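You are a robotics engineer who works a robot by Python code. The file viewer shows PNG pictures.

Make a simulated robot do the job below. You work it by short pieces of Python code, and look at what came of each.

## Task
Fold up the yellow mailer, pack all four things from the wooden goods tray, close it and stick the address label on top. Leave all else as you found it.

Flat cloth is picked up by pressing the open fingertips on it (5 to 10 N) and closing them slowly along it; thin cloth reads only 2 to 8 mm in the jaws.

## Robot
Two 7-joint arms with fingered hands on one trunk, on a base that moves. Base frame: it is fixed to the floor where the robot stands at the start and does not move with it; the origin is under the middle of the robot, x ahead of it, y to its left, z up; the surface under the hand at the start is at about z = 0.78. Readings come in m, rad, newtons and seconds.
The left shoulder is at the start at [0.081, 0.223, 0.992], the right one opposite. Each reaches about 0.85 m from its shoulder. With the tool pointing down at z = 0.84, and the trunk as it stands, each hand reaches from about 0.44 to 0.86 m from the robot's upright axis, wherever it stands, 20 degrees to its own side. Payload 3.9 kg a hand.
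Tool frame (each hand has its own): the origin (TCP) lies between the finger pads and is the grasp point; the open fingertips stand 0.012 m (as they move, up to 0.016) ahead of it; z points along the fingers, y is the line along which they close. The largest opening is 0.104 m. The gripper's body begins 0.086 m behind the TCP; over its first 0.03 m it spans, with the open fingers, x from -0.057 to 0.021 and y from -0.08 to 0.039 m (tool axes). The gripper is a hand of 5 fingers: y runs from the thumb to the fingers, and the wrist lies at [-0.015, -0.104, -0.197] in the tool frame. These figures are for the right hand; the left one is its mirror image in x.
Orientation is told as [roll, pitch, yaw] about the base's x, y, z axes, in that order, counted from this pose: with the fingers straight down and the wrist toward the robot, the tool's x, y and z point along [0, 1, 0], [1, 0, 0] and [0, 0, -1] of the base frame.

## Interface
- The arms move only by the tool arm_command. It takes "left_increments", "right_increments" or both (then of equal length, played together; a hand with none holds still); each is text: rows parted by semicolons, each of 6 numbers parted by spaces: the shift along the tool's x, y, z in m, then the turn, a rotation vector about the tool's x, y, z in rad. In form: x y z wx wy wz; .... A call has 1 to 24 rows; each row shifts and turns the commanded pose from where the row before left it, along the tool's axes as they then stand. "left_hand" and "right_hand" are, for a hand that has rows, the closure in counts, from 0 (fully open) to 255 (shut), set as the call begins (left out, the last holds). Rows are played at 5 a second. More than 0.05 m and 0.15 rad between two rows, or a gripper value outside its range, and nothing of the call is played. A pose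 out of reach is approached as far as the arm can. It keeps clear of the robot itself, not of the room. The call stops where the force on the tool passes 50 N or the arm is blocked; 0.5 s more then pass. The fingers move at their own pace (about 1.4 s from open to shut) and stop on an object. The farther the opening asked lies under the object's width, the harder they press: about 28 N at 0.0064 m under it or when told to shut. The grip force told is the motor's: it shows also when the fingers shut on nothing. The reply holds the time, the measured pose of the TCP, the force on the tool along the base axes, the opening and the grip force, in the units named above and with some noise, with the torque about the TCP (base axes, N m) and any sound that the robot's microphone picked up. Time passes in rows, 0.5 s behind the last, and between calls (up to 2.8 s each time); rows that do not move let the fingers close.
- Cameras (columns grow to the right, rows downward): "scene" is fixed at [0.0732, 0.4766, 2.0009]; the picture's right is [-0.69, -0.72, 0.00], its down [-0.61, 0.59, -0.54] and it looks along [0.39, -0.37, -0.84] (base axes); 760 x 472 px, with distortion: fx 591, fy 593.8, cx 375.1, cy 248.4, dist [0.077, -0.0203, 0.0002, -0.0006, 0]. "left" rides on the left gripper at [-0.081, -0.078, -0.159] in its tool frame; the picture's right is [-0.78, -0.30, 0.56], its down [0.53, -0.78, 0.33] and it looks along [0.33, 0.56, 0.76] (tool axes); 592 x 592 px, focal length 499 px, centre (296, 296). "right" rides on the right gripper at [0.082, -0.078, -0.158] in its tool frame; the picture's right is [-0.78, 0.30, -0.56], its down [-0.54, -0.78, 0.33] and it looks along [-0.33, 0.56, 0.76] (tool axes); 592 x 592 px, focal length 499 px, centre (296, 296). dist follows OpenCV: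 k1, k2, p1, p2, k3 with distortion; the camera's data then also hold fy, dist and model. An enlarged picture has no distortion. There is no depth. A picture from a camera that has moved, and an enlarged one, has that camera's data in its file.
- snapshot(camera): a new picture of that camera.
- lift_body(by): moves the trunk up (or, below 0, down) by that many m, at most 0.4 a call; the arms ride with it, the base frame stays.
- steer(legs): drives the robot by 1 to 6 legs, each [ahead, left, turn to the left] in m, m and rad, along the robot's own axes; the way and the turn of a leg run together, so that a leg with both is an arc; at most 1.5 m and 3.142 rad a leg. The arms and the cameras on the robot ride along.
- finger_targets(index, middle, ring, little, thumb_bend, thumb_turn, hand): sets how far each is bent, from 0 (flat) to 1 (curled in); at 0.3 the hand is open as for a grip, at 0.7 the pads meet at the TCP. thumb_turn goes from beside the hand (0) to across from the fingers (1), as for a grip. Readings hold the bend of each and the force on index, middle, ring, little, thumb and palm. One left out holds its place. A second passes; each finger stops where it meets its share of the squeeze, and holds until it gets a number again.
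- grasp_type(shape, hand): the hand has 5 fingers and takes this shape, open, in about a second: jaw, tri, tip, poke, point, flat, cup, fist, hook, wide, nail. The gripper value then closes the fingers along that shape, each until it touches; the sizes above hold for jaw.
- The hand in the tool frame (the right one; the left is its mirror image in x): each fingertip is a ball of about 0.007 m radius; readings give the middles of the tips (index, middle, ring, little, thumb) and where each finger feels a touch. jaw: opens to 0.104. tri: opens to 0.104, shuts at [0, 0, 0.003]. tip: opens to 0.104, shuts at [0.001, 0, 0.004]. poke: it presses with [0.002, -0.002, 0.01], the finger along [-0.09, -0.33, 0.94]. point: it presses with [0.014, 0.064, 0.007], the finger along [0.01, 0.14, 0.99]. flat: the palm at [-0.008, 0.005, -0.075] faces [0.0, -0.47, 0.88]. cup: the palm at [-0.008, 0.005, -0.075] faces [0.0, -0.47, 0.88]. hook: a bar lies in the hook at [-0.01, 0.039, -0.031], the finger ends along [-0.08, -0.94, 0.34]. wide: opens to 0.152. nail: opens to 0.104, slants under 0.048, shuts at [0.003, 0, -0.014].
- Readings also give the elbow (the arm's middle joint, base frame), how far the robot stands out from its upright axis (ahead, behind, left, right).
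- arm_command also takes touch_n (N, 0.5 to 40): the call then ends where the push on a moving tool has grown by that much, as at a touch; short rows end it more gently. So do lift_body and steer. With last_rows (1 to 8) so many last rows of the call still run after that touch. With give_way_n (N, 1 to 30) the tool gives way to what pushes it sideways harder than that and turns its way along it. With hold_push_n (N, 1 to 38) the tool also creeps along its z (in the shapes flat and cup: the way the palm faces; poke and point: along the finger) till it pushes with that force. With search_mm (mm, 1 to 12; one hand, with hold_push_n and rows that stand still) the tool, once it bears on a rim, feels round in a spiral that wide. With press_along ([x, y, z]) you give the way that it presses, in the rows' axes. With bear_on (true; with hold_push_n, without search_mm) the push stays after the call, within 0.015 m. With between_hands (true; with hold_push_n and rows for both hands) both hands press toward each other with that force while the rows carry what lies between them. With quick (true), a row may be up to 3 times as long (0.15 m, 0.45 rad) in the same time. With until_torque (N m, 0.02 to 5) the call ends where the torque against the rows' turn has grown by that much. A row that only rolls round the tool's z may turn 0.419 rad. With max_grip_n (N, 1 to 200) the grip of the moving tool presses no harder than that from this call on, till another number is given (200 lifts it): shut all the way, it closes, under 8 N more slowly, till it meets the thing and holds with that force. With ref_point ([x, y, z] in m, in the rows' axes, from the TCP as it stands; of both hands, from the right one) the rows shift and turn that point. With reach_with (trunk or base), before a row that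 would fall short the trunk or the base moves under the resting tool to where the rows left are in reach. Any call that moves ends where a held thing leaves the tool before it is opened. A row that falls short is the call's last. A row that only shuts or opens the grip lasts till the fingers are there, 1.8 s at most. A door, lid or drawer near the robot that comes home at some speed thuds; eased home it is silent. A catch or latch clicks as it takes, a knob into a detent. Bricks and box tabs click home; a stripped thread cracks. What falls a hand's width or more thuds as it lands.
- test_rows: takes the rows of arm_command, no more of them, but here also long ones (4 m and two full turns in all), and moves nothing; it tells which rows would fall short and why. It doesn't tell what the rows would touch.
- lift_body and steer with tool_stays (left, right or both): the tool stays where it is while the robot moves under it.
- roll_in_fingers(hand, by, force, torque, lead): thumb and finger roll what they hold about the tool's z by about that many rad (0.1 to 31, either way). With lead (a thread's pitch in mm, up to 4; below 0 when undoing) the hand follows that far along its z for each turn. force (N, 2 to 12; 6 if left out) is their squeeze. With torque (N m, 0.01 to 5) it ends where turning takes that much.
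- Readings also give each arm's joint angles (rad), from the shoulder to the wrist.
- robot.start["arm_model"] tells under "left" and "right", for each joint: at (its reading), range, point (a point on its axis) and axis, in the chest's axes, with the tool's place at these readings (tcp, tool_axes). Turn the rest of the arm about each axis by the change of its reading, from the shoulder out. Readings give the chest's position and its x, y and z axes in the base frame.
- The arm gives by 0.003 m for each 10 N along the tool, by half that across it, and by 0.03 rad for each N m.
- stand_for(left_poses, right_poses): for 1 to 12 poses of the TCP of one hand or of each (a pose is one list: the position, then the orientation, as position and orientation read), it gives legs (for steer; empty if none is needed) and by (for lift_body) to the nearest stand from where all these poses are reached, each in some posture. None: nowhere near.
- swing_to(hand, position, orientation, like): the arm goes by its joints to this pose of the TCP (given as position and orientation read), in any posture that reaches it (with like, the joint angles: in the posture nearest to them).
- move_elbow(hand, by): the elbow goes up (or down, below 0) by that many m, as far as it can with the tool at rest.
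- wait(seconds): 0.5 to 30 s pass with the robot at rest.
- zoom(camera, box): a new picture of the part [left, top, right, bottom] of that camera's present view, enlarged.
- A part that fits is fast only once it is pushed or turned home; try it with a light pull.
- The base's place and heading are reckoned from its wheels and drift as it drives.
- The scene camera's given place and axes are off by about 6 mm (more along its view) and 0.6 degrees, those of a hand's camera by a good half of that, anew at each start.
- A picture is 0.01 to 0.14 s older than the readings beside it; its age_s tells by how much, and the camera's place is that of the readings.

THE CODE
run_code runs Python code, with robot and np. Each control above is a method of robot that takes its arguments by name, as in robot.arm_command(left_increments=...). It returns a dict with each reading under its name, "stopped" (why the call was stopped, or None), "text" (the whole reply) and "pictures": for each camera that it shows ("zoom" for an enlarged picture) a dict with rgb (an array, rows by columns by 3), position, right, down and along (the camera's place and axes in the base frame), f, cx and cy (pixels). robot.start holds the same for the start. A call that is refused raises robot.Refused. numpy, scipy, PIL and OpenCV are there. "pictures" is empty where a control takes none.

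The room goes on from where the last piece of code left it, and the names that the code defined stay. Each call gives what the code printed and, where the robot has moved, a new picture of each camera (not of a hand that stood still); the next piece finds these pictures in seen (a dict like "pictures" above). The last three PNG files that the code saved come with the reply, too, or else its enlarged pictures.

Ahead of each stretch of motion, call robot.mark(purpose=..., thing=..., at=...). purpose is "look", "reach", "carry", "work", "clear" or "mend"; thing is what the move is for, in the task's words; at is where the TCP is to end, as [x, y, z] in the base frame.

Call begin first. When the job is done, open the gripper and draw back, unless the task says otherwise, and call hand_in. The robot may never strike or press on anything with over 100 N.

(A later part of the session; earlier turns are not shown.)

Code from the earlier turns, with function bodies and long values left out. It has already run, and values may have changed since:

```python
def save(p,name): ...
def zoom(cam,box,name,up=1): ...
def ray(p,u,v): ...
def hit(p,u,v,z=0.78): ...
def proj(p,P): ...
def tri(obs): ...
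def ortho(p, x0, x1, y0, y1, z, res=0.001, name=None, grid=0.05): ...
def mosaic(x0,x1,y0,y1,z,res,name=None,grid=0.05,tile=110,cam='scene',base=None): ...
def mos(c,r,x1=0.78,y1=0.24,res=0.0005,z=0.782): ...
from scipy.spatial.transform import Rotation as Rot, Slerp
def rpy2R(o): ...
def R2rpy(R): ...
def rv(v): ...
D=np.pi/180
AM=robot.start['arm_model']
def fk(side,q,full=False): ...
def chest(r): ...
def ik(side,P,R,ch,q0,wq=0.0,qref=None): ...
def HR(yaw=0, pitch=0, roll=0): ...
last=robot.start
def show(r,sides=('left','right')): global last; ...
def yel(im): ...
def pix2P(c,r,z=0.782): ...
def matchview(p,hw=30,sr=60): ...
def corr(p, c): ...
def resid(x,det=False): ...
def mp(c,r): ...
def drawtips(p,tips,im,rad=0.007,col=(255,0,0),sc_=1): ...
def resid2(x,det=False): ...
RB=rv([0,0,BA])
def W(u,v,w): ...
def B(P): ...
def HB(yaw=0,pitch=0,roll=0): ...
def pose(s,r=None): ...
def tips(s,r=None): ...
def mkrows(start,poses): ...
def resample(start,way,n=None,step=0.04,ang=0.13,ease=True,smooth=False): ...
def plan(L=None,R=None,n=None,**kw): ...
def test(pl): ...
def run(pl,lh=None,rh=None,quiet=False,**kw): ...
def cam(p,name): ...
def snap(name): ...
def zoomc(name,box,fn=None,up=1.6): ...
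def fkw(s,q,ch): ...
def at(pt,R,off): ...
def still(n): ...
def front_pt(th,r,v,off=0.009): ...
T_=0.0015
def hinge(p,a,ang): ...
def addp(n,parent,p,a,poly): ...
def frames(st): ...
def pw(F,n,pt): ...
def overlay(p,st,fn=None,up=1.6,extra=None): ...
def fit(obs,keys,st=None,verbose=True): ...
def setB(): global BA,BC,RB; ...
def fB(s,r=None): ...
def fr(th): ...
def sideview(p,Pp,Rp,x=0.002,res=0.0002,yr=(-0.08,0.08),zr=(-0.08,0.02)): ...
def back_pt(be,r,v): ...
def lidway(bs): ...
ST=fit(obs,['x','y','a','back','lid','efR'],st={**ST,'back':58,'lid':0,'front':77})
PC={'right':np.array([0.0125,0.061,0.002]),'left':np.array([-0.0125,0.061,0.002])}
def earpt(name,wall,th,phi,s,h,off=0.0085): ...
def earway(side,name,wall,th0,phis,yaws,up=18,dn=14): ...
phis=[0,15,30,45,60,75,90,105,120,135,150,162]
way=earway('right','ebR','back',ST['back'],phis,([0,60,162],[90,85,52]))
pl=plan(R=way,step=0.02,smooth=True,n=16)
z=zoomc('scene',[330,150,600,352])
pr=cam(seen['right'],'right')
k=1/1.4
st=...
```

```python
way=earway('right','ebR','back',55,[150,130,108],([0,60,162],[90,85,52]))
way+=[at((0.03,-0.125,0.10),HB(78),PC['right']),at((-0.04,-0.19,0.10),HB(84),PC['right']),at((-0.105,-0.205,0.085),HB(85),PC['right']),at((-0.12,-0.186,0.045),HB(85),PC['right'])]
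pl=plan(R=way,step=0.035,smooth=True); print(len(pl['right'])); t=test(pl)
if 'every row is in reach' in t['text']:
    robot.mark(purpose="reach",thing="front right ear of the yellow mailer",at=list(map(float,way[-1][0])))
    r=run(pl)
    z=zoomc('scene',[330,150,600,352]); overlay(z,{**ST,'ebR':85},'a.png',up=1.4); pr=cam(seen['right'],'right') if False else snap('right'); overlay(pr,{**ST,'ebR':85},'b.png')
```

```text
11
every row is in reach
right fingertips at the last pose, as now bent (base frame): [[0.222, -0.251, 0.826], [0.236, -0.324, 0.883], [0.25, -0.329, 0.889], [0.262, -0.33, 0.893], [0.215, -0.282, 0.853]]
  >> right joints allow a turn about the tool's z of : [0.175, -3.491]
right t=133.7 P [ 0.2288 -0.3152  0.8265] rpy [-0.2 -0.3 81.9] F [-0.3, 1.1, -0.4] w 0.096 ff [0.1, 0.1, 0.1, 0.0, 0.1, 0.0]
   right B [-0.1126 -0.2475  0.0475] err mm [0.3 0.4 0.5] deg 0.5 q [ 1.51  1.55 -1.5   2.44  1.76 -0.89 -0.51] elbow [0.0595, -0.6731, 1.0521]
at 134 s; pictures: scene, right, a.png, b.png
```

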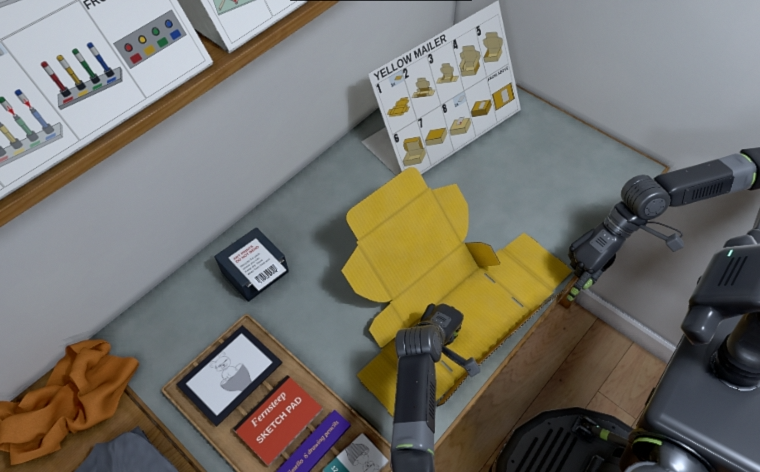

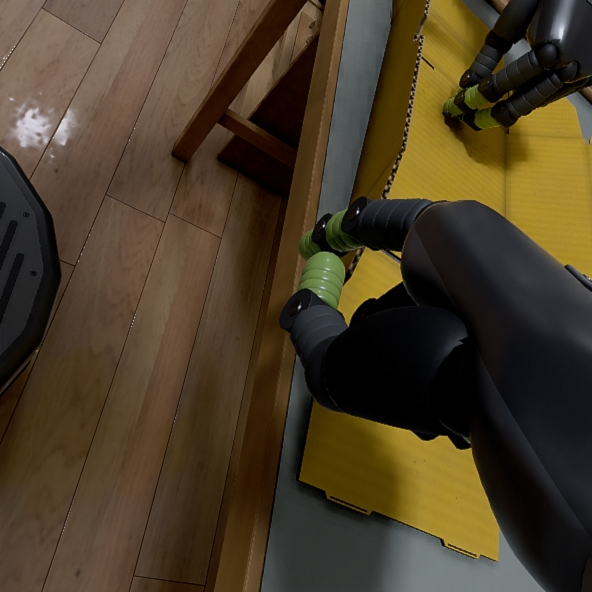

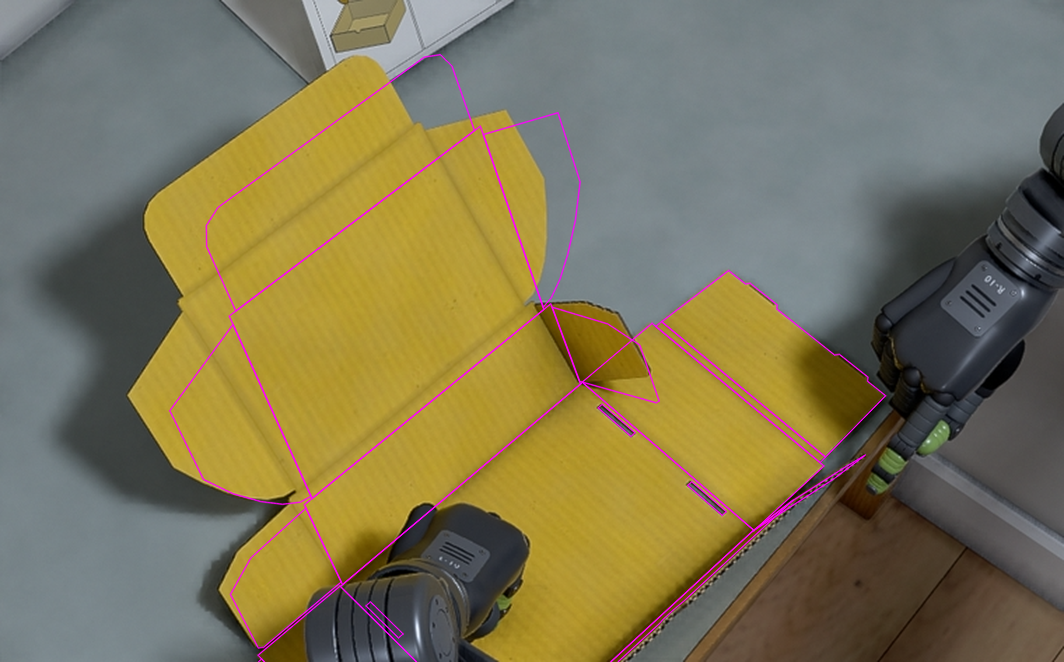

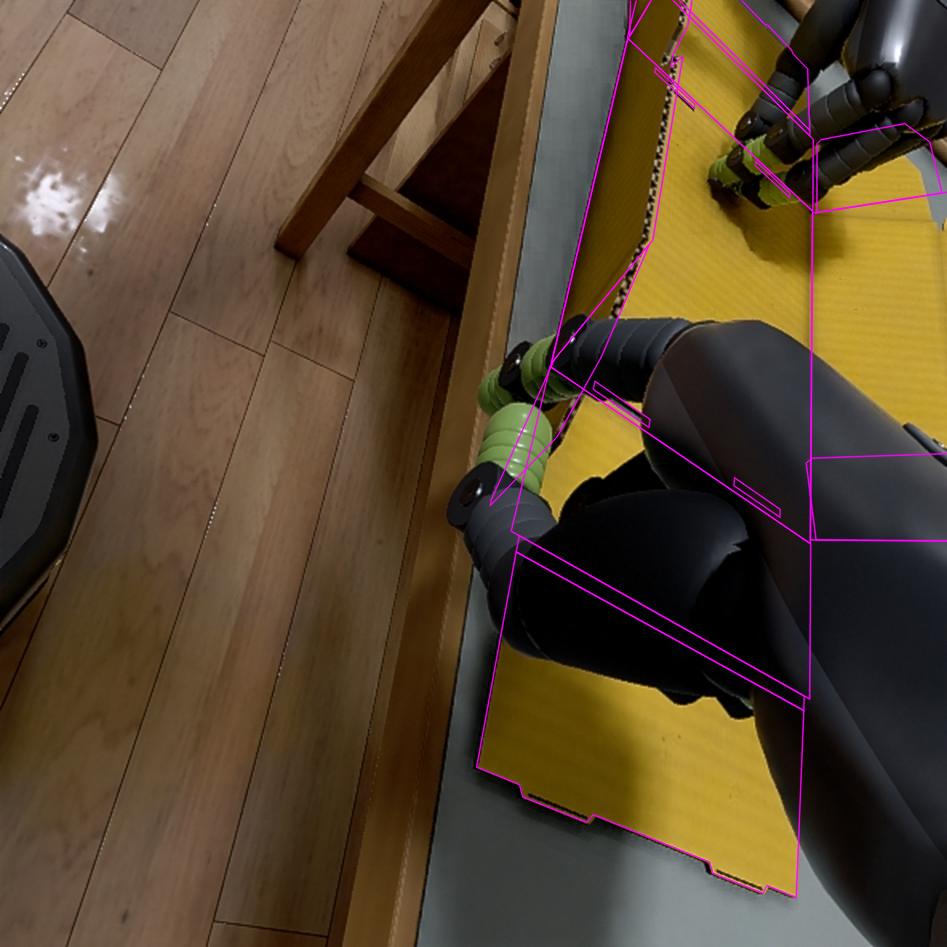

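```python
k=1/1.4
st=fit([(z,'lid',(0.3077,0.111),(180*k,300*k)),(z,'lid',(0.3077,-0.111),(420*k,123*k)),(z,'ebR',(0.085,-0.1926),(650*k,375*k)),(z,'ebR',(0.1345,-0.1926),(617*k,310*k)),(z,'dustL',(0.2208,0.174),(174*k,468*k))],['back','lid','ebR'],{**ST,'ebR':85,'back':45})
ST.update(st); ST['front']=74
phis=[-8,15,30,45,60,75,90,105,120,135,150,163]
way=earway('right','efR','front',ST['front'],phis,([0,60,163],[85,92,125]),up=14,dn=14)
for ph,(P,R) in zip(phis,way):
    print(ph,B(P+R@PC['right']).round(3),B(P).round(3))
pl=plan(R=way,step=0.02,smooth=True,n=16); test(pl)
q=np.array(last['right_joint angles'])
for P,R in way:
    q,e,m,pts=ik('right',P,R,chest(last),q,wq=0.3); print(q.round(2),round(e,4),m.min().round(2),pts[3].round(2))
```

```text
{'back': 41.3131, 'lid': 1.0893, 'ebR': 81.5114} res mm [-1.3  1.2  1.1 -1.6  0.1 -1.9 -0.   2.1 -0.7 -1. ]
-8 [-0.11  -0.182  0.041] [-0.102 -0.244  0.043]
15 [-0.074 -0.182  0.047] [-0.065 -0.244  0.049]
30 [-0.059 -0.176  0.047] [-0.048 -0.237  0.049]
45 [-0.048 -0.166  0.048] [-0.036 -0.227  0.05 ]
60 [-0.041 -0.154  0.05 ] [-0.027 -0.215  0.052]
75 [-0.038 -0.141  0.053] [-0.018 -0.2    0.055]
90 [-0.039 -0.127  0.055] [-0.015 -0.184  0.057]
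105 [-0.043 -0.112  0.059] [-0.013 -0.167  0.061]
120 [-0.05  -0.098  0.06 ] [-0.016 -0.151  0.062]
135 [-0.059 -0.086  0.06 ] [-0.021 -0.135  0.062]
150 [-0.071 -0.075  0.057] [-0.029 -0.121  0.059]
163 [-0.082 -0.069  0.053] [-0.036 -0.112  0.055]
every row is in reach
right fingertips at the last pose, as now bent (base frame): [[0.265, -0.138, 0.832], [0.322, -0.184, 0.889], [0.337, -0.178, 0.895], [0.347, -0.172, 0.899], [0.279, -0.166, 0.86]]
[ 0.83  1.48 -0.8   2.4   1.72 -0.96 -0.49] 0.0 0.12 [ 0.07 -0.67  1.03]
[ 0.81  1.35 -0.69  2.26  1.75 -1.11 -0.56] 0.0 0.26 [ 0.09 -0.66  1.  ]
[ 0.89  1.28 -0.75  2.19  1.75 -1.16 -0.59] 0.0 0.32 [ 0.11 -0.65  0.99]
[ 0.98  1.22 -0.81  2.14  1.75 -1.19 -0.61] 0.0 0.38 [ 0.13 -0.64  0.98]
[ 1.05  1.16 -0.87  2.1   1.75 -1.22 -0.62] 0.0 0.42 [ 0.15 -0.63  0.98]
[ 1.12  1.09 -0.92  2.04  1.77 -1.26 -0.68] 0.0 0.48 [ 0.17 -0.61  0.97]
[ 1.18  1.02 -0.97  1.99  1.79 -1.3  -0.73] 0.0 0.53 [ 0.19 -0.6   0.97]
[ 1.23  0.96 -1.01  1.95  1.81 -1.34 -0.78] 0.0 0.57 [ 0.2  -0.58  0.97]
[ 1.27  0.9  -1.04  1.91  1.83 -1.37 -0.82] 0.0 0.6 [ 0.22 -0.57  0.97]
[ 1.3   0.84 -1.07  1.89  1.84 -1.39 -0.86] 0.0 0.62 [ 0.23 -0.55  0.97]
[ 1.31  0.79 -1.1   1.88  1.85 -1.41 -0.9 ] 0.0 0.6 [ 0.24 -0.54  0.97]
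[ 1.32  0.76 -1.13  1.87  1.86 -1.42 -0.94] 0.0 0.59 [ 0.25 -0.53  0.97]
at 134 s; pictures: scene
```

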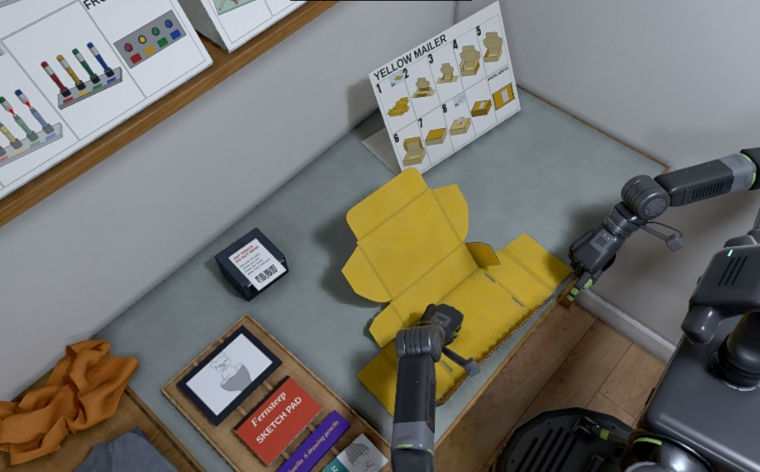

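```python
robot.mark(purpose="work",thing="front right ear of the yellow mailer",at=list(map(float,way[-1][0])))
r=run(pl)
print(fB('right'),fB('left'))
z=zoomc('scene',[380,230,600,395]); overlay(z,{**ST,'efR':160,'front':60},'a.png',up=1.4); pr=snap('right'); overlay(pr,{**ST,'efR':160,'front':60},'b.png'); pl_=snap('left'); overlay(pl_,{**ST,'efR':160,'front':60},'c.png')
```

```text
>> right joints allow a turn about the tool's z of : [3.316, -2.443]
right t=138.1 P [ 0.3118 -0.1833  0.833 ] rpy [  0.5   0.2 122. ] F [-0.3, 0.3, -0.1] w 0.096 ff [0.7, 0.0, 0.0, 0.0, 0.0, 0.1]
   right B [-0.0362 -0.1116  0.054 ] err mm [ 0.2  0.  -1.2] deg 0.6 q [ 1.62  0.81 -1.51  1.88  2.03 -1.21 -1.02] elbow [0.2563, -0.5391, 1.0316]
[-0.3  0.3 -0.1] [-2.2  1.1 16.5]
at 138 s; pictures: scene, right, a.png, b.png, c.png
```

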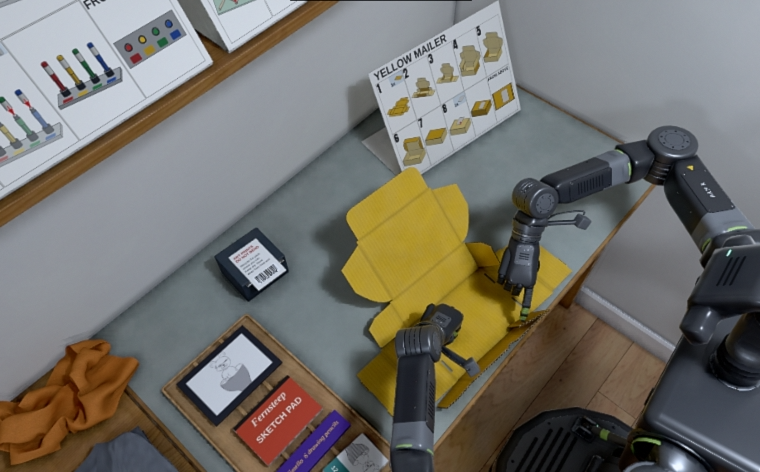

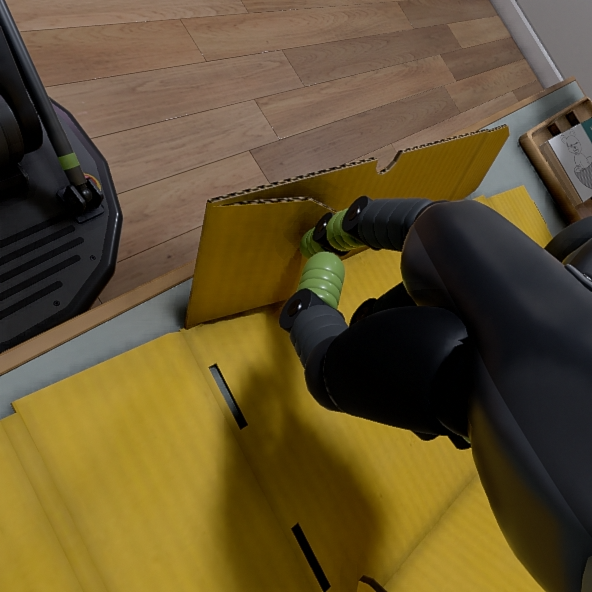

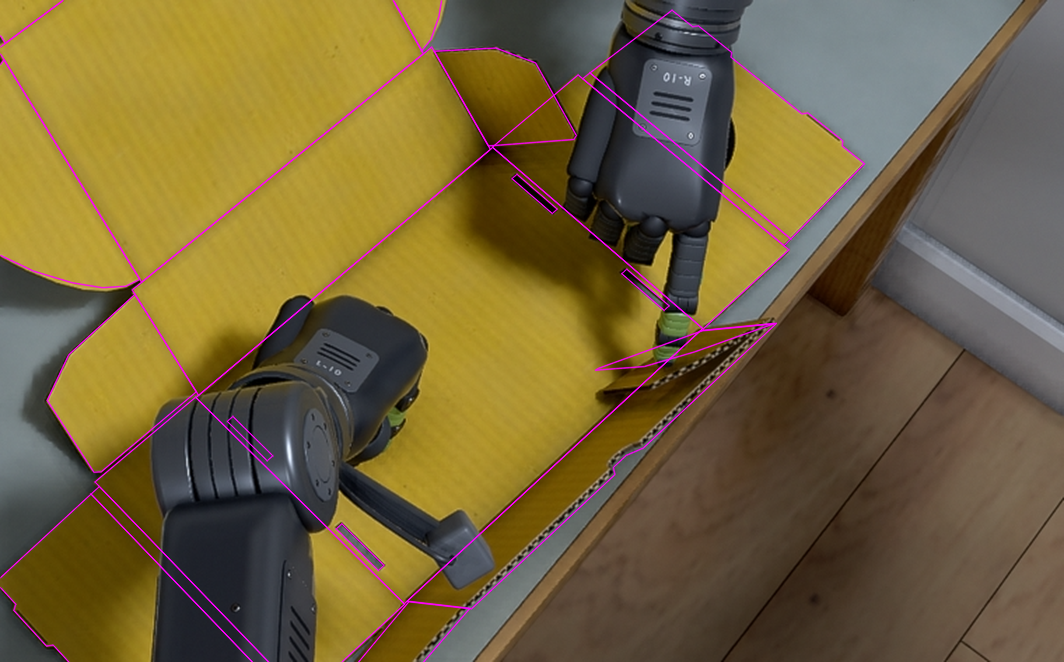

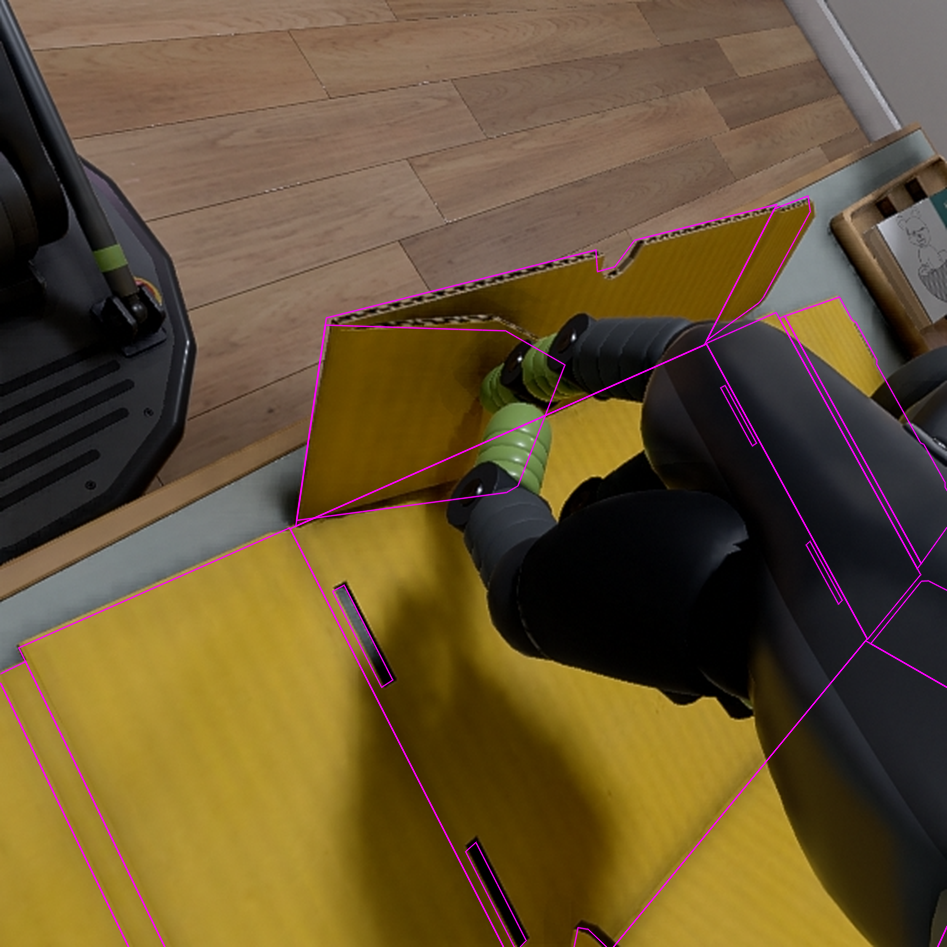

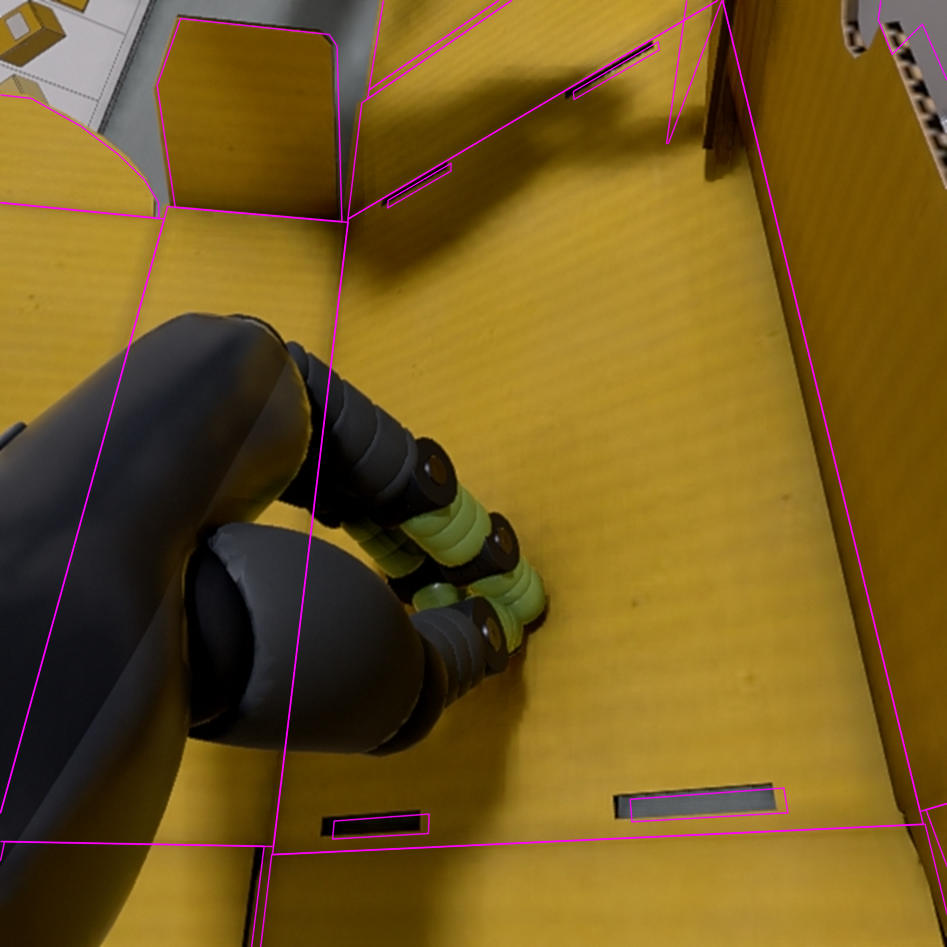

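```python
ST['front']=62; ST['efR']=86
# final hold pose in the box frame, and its relation to the ear
stF={**ST,'back':90,'ebR':137}
FF=frames(stF)
pin=(0.08+0.045,-(0.118+0.056),T_/2)
Pf=pw(FF,'ebR',pin); Rf=RB@rv([0,-28*D,0])@HR(44)
print('final B',B(Pf),'z axis',Rf[:,2]@RB,'y',Rf[:,1]@RB)
Rrel=FF['ebR'][:3,:3].T@Rf
def earpose(th,ph,back=0.0):
    F=frames({**ST,'back':th,'ebR':ph}); R=F['ebR'][:3,:3]@Rrel
    return (pw(F,'ebR',pin)-R[:,2]*back,R)
q=np.array(last['right_joint angles'])
for th,ph,bk in [(41,81.5,0.06),(41,81.5,0),(55,98,0),(70,115,0),(90,137,0)]:
    P,R=earpose(th,ph,bk); q,e,m,pts=ik('right',P,R,chest(last),q,wq=0.3)
    print(th,ph,B(P).round(3),(R2rpy(R)/D).round(0),'q',q.round(2),round(e,4),m.min().round(2),'elbow',pts[3].round(2),'wrist',pts[5].round(3),'sh',pts[1].round(3))
# hand box corners in B for the final pose
for pt in [(-0.058,0.04,-0.086),(-0.058,0.04,-0.05),(-0.058,0.0,-0.027),(0.024,0.04,-0.05),(0.024,-0.06,-0.06),(0.082,-0.078,-0.158),(-0.011,0.025,-0.02)]:
    print(pt,B(Pf+Rf@np.array(pt)).round(3))
print(AM['right']['range'])
```

```text
final B [ 0.0413 -0.0776  0.0465] z axis [ 0.4695  0.     -0.8829] y [0.6351 0.6947 0.3377]
41 81.5 [ 0.107 -0.15   0.12 ] [ 32. -22.  80.] q [ 1.2   0.57 -0.59  1.07  2.01 -1.69 -0.72] 0.0 0.32 elbow [ 0.26 -0.48  0.93] wrist [ 0.542 -0.404  1.005] sh [-0.015 -0.352  1.057]
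41 81.5 [ 0.078 -0.127  0.073] [ 32. -22.  80.] q [ 1.05  0.57 -0.59  1.22  1.99 -1.58 -0.72] 0.0 0.43 elbow [ 0.24 -0.48  0.89] wrist [ 0.514 -0.38   0.958] sh [-0.015 -0.352  1.057]
55 98 [ 0.06  -0.111  0.07 ] [ 16. -14.  73.] q [ 1.03  0.76 -0.72  1.69  1.73 -1.22 -0.43] 0.0 0.79 elbow [ 0.21 -0.54  0.91] wrist [ 0.43  -0.348  1.004] sh [-0.015 -0.352  1.057]
70 115 [ 0.047 -0.095  0.061] [ -1. -12.  61.] q [ 1.12  0.88 -0.97  2.06  1.17 -0.98  0.12] 0.0 0.45 elbow [ 0.21 -0.56  0.94] wrist [ 0.338 -0.302  1.012] sh [-0.015 -0.352  1.057]
90 137 [ 0.041 -0.078  0.047] [-20. -20.  45.] q [ 0.9   0.67 -1.01  2.3   0.19 -1.35  0.58] 0.0 0.21 elbow [ 0.2  -0.51  0.87] wrist [ 0.237 -0.229  0.969] sh [-0.015 -0.352  1.057]
(-0.058, 0.04, -0.086) [ 0.062 -0.091  0.155]
(-0.058, 0.04, -0.05) [ 0.079 -0.091  0.123]
(-0.058, 0.0, -0.027) [ 0.064 -0.119  0.089]
(0.024, 0.04, -0.05) [ 0.028 -0.033  0.096]
(0.024, -0.06, -0.06) [-0.04  -0.102  0.071]
(0.082, -0.078, -0.158) [-0.133 -0.073  0.133]
(-0.011, 0.025, -0.02) [ 0.054 -0.068  0.076]
[[-1.15192, 2.96706], [-0.40143, 2.56563], [-2.56563, 2.56563], [0.03491, 2.51327], [-2.86234, 2.86234], [-2.00713, 2.00713], [-3.00197, 3.00197]]
at 138 s; pictures: none, as the robot has not moved
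```

```python
stF={**ST,'back':90,'ebR':131}
FF=frames(stF); Pf=pw(FF,'ebR',pin); Rf=RB@rv([0,-28*D,0])@HR(50)
Rrel=FF['ebR'][:3,:3].T@Rf
way=earway('right','efR','front',70,[148,126,104],([0,60,163],[85,92,125]),up=14,dn=8)
way+=[at((-0.015,-0.125,0.105),HB(100),PC['right'])]
Ppre,Rpre=earpose(41.3,81.5,0.06)
way+=[(0.5*(way[-1][0]+Ppre)+np.array([0,0,0.018]),Slerp([0,1],Rot.from_matrix([way[-1][1],Rpre]))(0.5).as_matrix()),(Ppre,Rpre)]
pl=plan(R=way,step=0.035,smooth=True); print(len(pl['right'])); t=test(pl)
for P,R in pl['right']: print(B(P+R@PC['right']).round(3),B(P).round(3))
if 'every row is in reach' in t['text']:
    robot.mark(purpose="reach",thing="back right ear of the yellow mailer",at=list(map(float,earpose(41.3,81.5)[0])))
    r=run(pl)
    r=show(robot.grasp_type(shape='tri',hand='right'),['right'])
    z=zoomc('scene',[380,180,600,345]); overlay(z,ST,'a.png',up=1.4); pr=snap('right'); overlay(pr,ST,'b.png'); pl_=snap('left'); overlay(pl_,ST,'c.png')
```

```text
11
every row is in reach
right fingertips at the last pose, as now bent (base frame): [[0.446, -0.17, 0.929], [0.482, -0.255, 0.939], [0.498, -0.259, 0.936], [0.51, -0.26, 0.934], [0.45, -0.21, 0.941]]
[-0.072 -0.074  0.056] [-0.029 -0.119  0.058]
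[-0.058 -0.086  0.06 ] [-0.02  -0.136  0.062]
[-0.048 -0.107  0.06 ] [-0.017 -0.16   0.062]
[-0.037 -0.12   0.072] [-0.01  -0.176  0.074]
[-0.015 -0.125  0.105] [ 0.008 -0.183  0.107]
[ 0.004 -0.12   0.125] [ 0.025 -0.179  0.121]
[ 0.026 -0.112  0.14 ] [ 0.044 -0.171  0.13 ]
[ 0.047 -0.105  0.147] [ 0.063 -0.163  0.132]
[ 0.069 -0.099  0.15 ] [ 0.081 -0.157  0.13 ]
[ 0.088 -0.095  0.15 ] [ 0.097 -0.151  0.126]
[ 0.098 -0.092  0.148] [ 0.105 -0.148  0.121]
  >> right joints allow a turn about the tool's z of : [3.491, -0.698]
right t=141.3 P [ 0.4505 -0.2264  0.9007] rpy [ 29.5 -21.5  81.8] F [-0.4, 0.2, -0.7] w 0.096 ff [0.0, 0.0, 0.0, 0.1, 0.0, 0.0]
   right B [ 0.1044 -0.1477  0.1217] err mm [-0.6  0.7  0.3] deg 0.4 q [ 1.52  0.76 -1.34  1.13  2.52 -1.41 -0.94] elbow [0.2588, -0.5271, 1.0142]
right t=142.2 P [ 0.4505 -0.2265  0.9007] rpy [ 29.4 -21.4  81.9] F [0.7, -0.1, -0.1] w 0.0972 ff [0.0, 0.0, 0.0, 0.1, 0.0, 0.0]
at 142 s; pictures: scene, right, a.png, b.png, c.png
```

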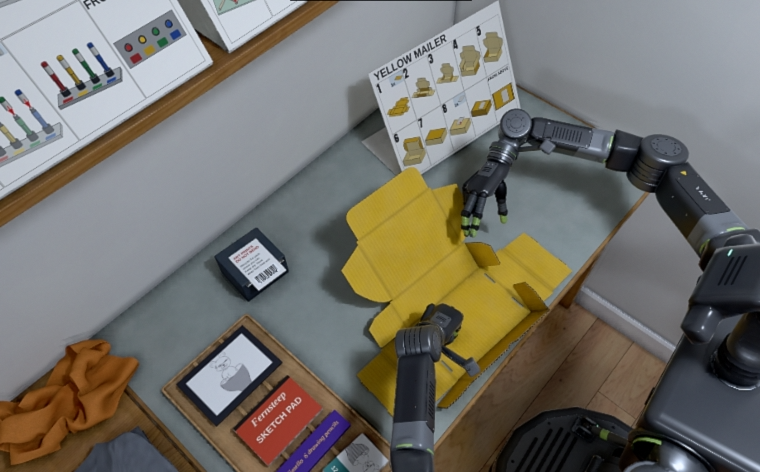

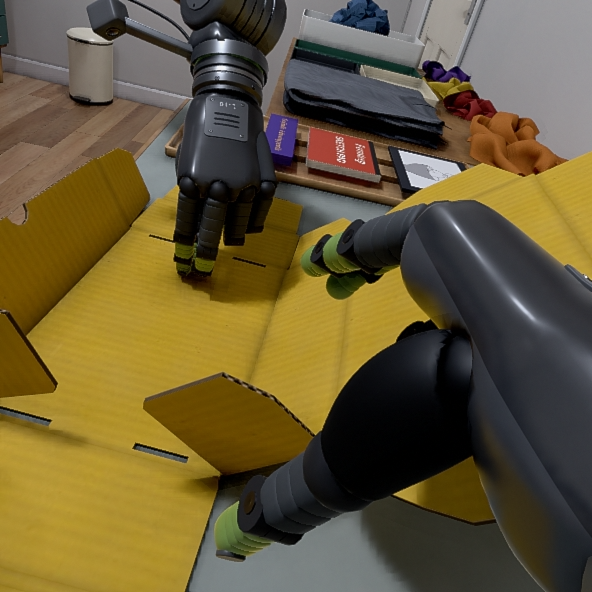

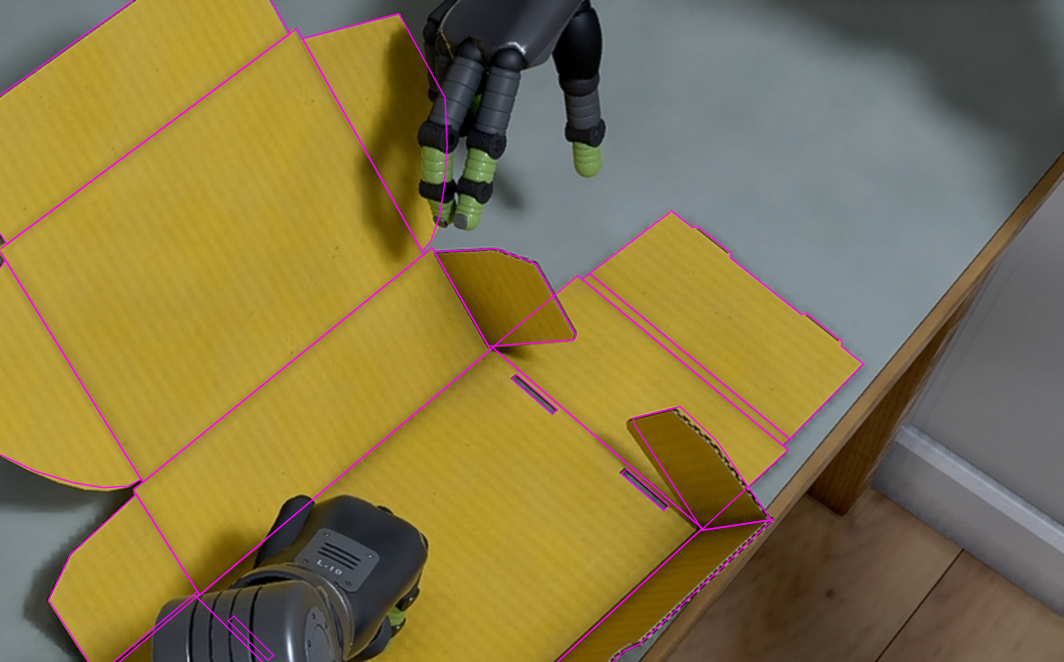

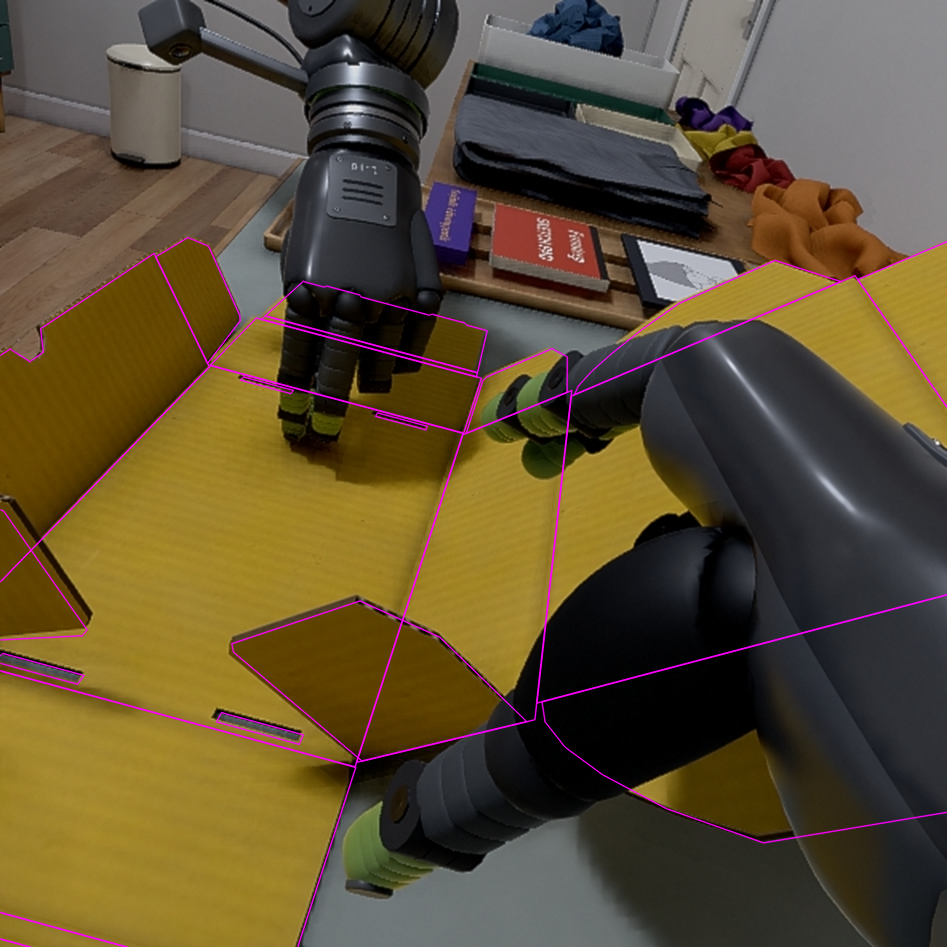

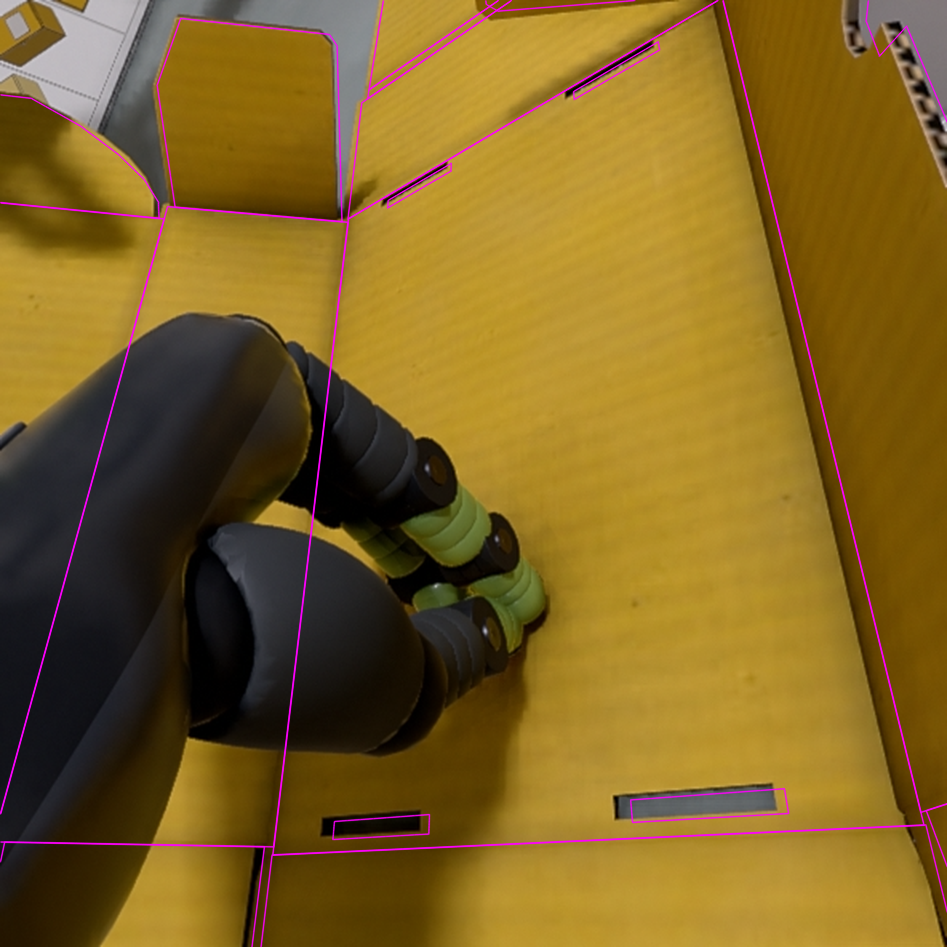

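```python
ST['front']=63; ST['efR']=89
Pg,Rg=earpose(41.3,82)
pl=plan(R=[(Pg,Rg)],step=0.018)
r=run(pl,rh=170)
r=show(robot.arm_command(right_increments=still(2),right_hand=255,max_grip_n=30),['right'])
print(r['right_bend'],r['right_fingertips'],r['right_wrist_torque'])
z=zoomc('scene',[400,180,580,315]); overlay(z,ST,'a.png',up=1.4); pr=snap('right'); overlay(pr,ST,'b.png')
```

```text
>> right joints allow a turn about the tool's z of : [3.665, -0.873]
right t=143.9 P [ 0.4242 -0.2036  0.852 ] rpy [ 29.7 -21.1  81.8] F [0.4, -0.3, -0.2] w 0.036 ff [0.0, 0.1, 0.1, 0.0, 0.1, 0.0]
   right B [ 0.077  -0.1263  0.073 ] err mm [-0.2  0.3  0.2] deg 0.5 q [ 1.42  0.78 -1.34  1.26  2.48 -1.28 -0.95] elbow [0.2497, -0.5339, 0.9871]
  >> right joints allow a turn about the tool's z of : [3.665, -0.873]
right t=145.8 P [ 0.4239 -0.2041  0.8515] rpy [ 29.6 -20.9  81.8] F [-0.4, -0.5, 0.2] w 0.0 ff [13.6, 10.7, 0.0, 0.0, 25.2, 0.0]
[0.7, 0.71, 0.98, 0.99, 0.69, 1.0] [[0.0074, 0.0029, 0.0046], [-0.0082, 0.0045, 0.0038], [-0.0247, -0.0073, -0.0604], [-0.036, -0.0083, -0.0657], [-0.0003, -0.0078, 0.0025]] [-0.1, 0.01, 0.05]
at 146 s; pictures: scene, right, a.png, b.png
```

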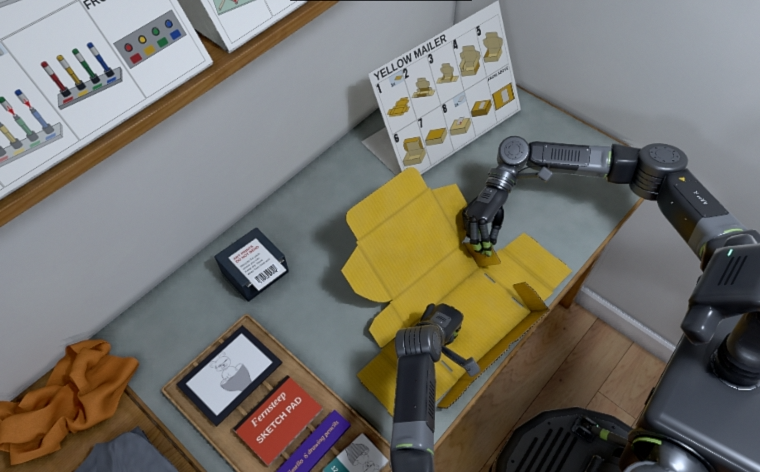

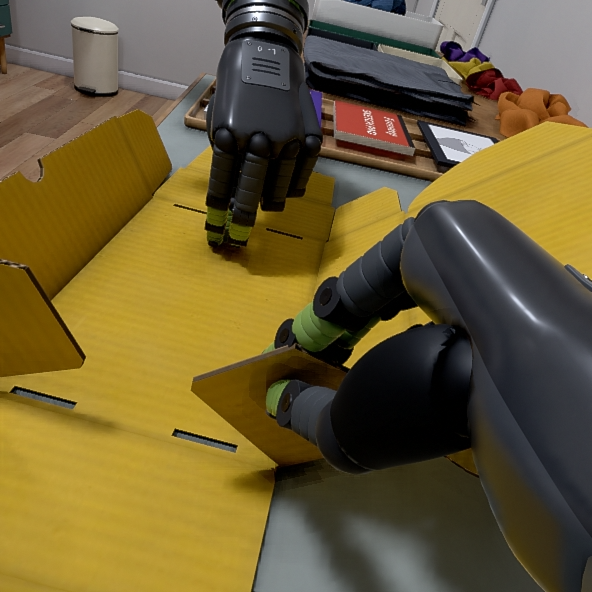

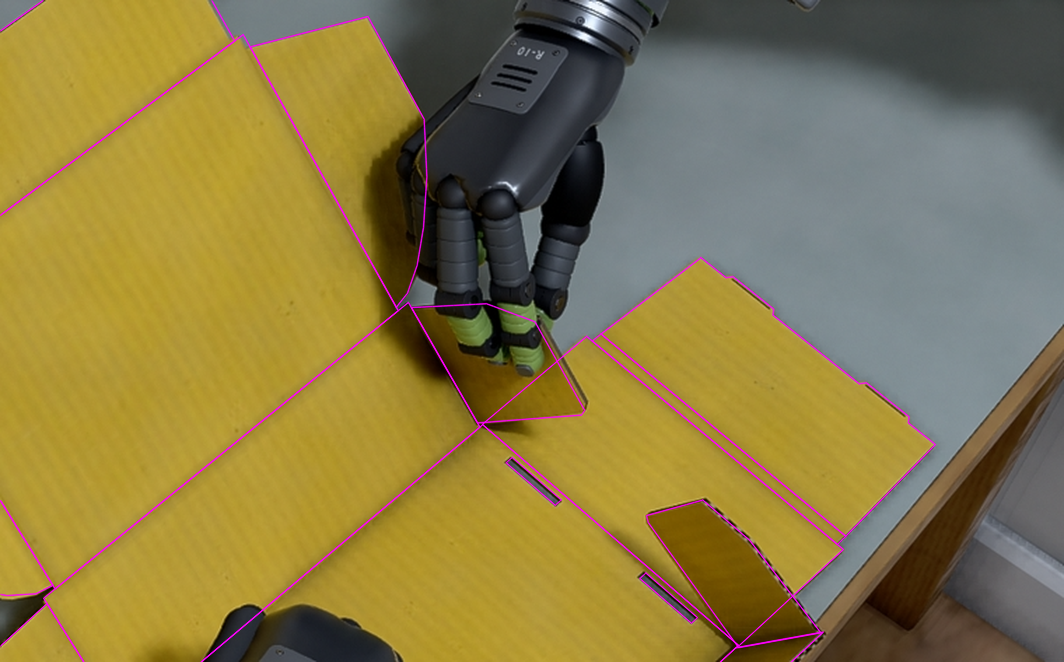

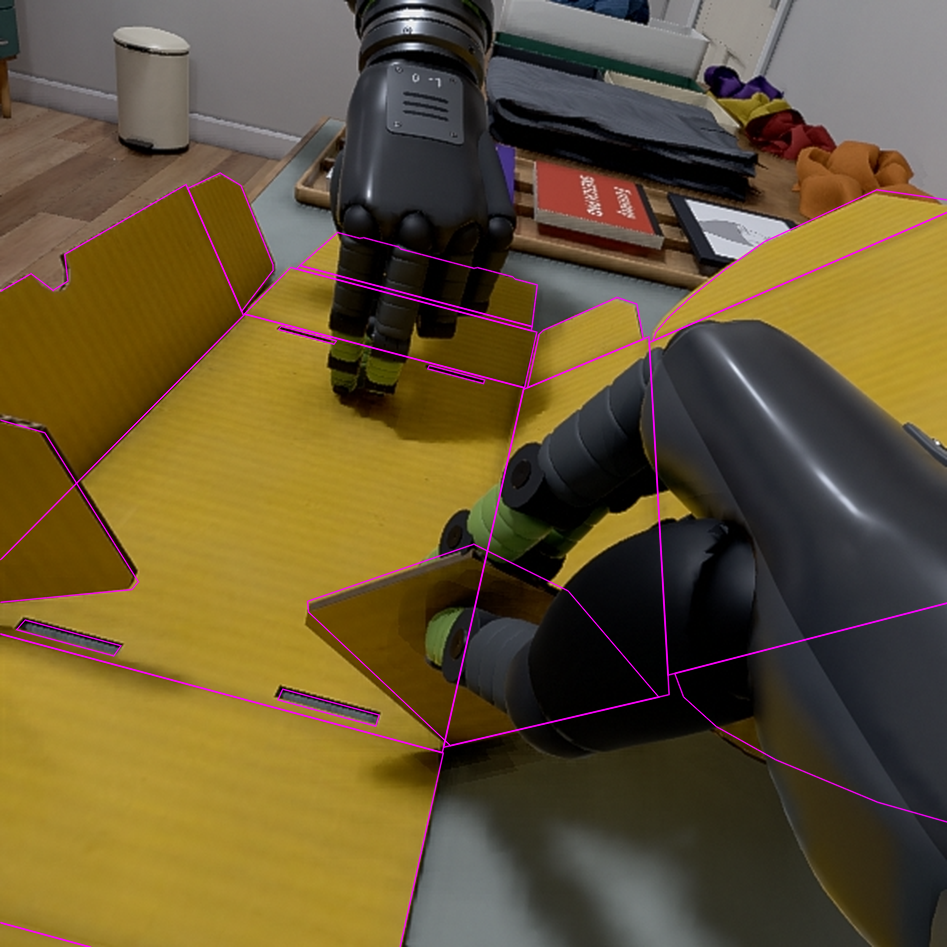

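```python
way=[earpose(th,ph) for th,ph in zip(np.linspace(41.3,89,9)[1:],np.linspace(82,131,9)[1:])]
pl=plan(R=way,step=0.02,ang=0.1,smooth=True); print(len(pl['right'])); t=test(pl)
if 'every row is in reach' in t['text']:
    robot.mark(purpose="work",thing="back wall of the yellow mailer",at=list(map(float,way[-1][0])))
    r=run(pl)
    print(fB('right'),fB('left'),r['right_wrist_torque'])
    st={**ST,'back':89,'ebR':131}
    z=zoomc('scene',[330,150,600,400]); overlay(z,st,'a.png',up=1.4); pr=snap('right'); overlay(pr,st,'b.png'); pl_=snap('left'); overlay(pl_,st,'c.png')
```

```text
14
every row is in reach
right fingertips at the last pose, as now bent (base frame): [[0.385, -0.151, 0.82], [0.397, -0.16, 0.827], [0.372, -0.179, 0.886], [0.375, -0.187, 0.894], [0.383, -0.164, 0.821]]
  >> right joints allow a turn about the tool's z of : [0.873, -4.363]
right t=149.2 P [ 0.3857 -0.1585  0.8264] rpy [-21.3 -16.8  50.1] F [-1.7, 0.6, 0.6] w 0.0 ff [15.3, 11.9, 0.1, 0.0, 27.8, 0.0]
   right B [ 0.0363 -0.0831  0.0474] err mm [-1.8 -1.2  0.2] deg 0.3 q [ 1.51  0.82 -1.65  2.31  0.32 -1.17  0.96] elbow [0.2483, -0.5404, 1.0074]
[-1.7  0.5  0.6] [-0.6 -0.4 14.8] [-0.1, 0.13, -0.03]
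at 149 s; pictures: scene, right, a.png, b.png, c.png
```

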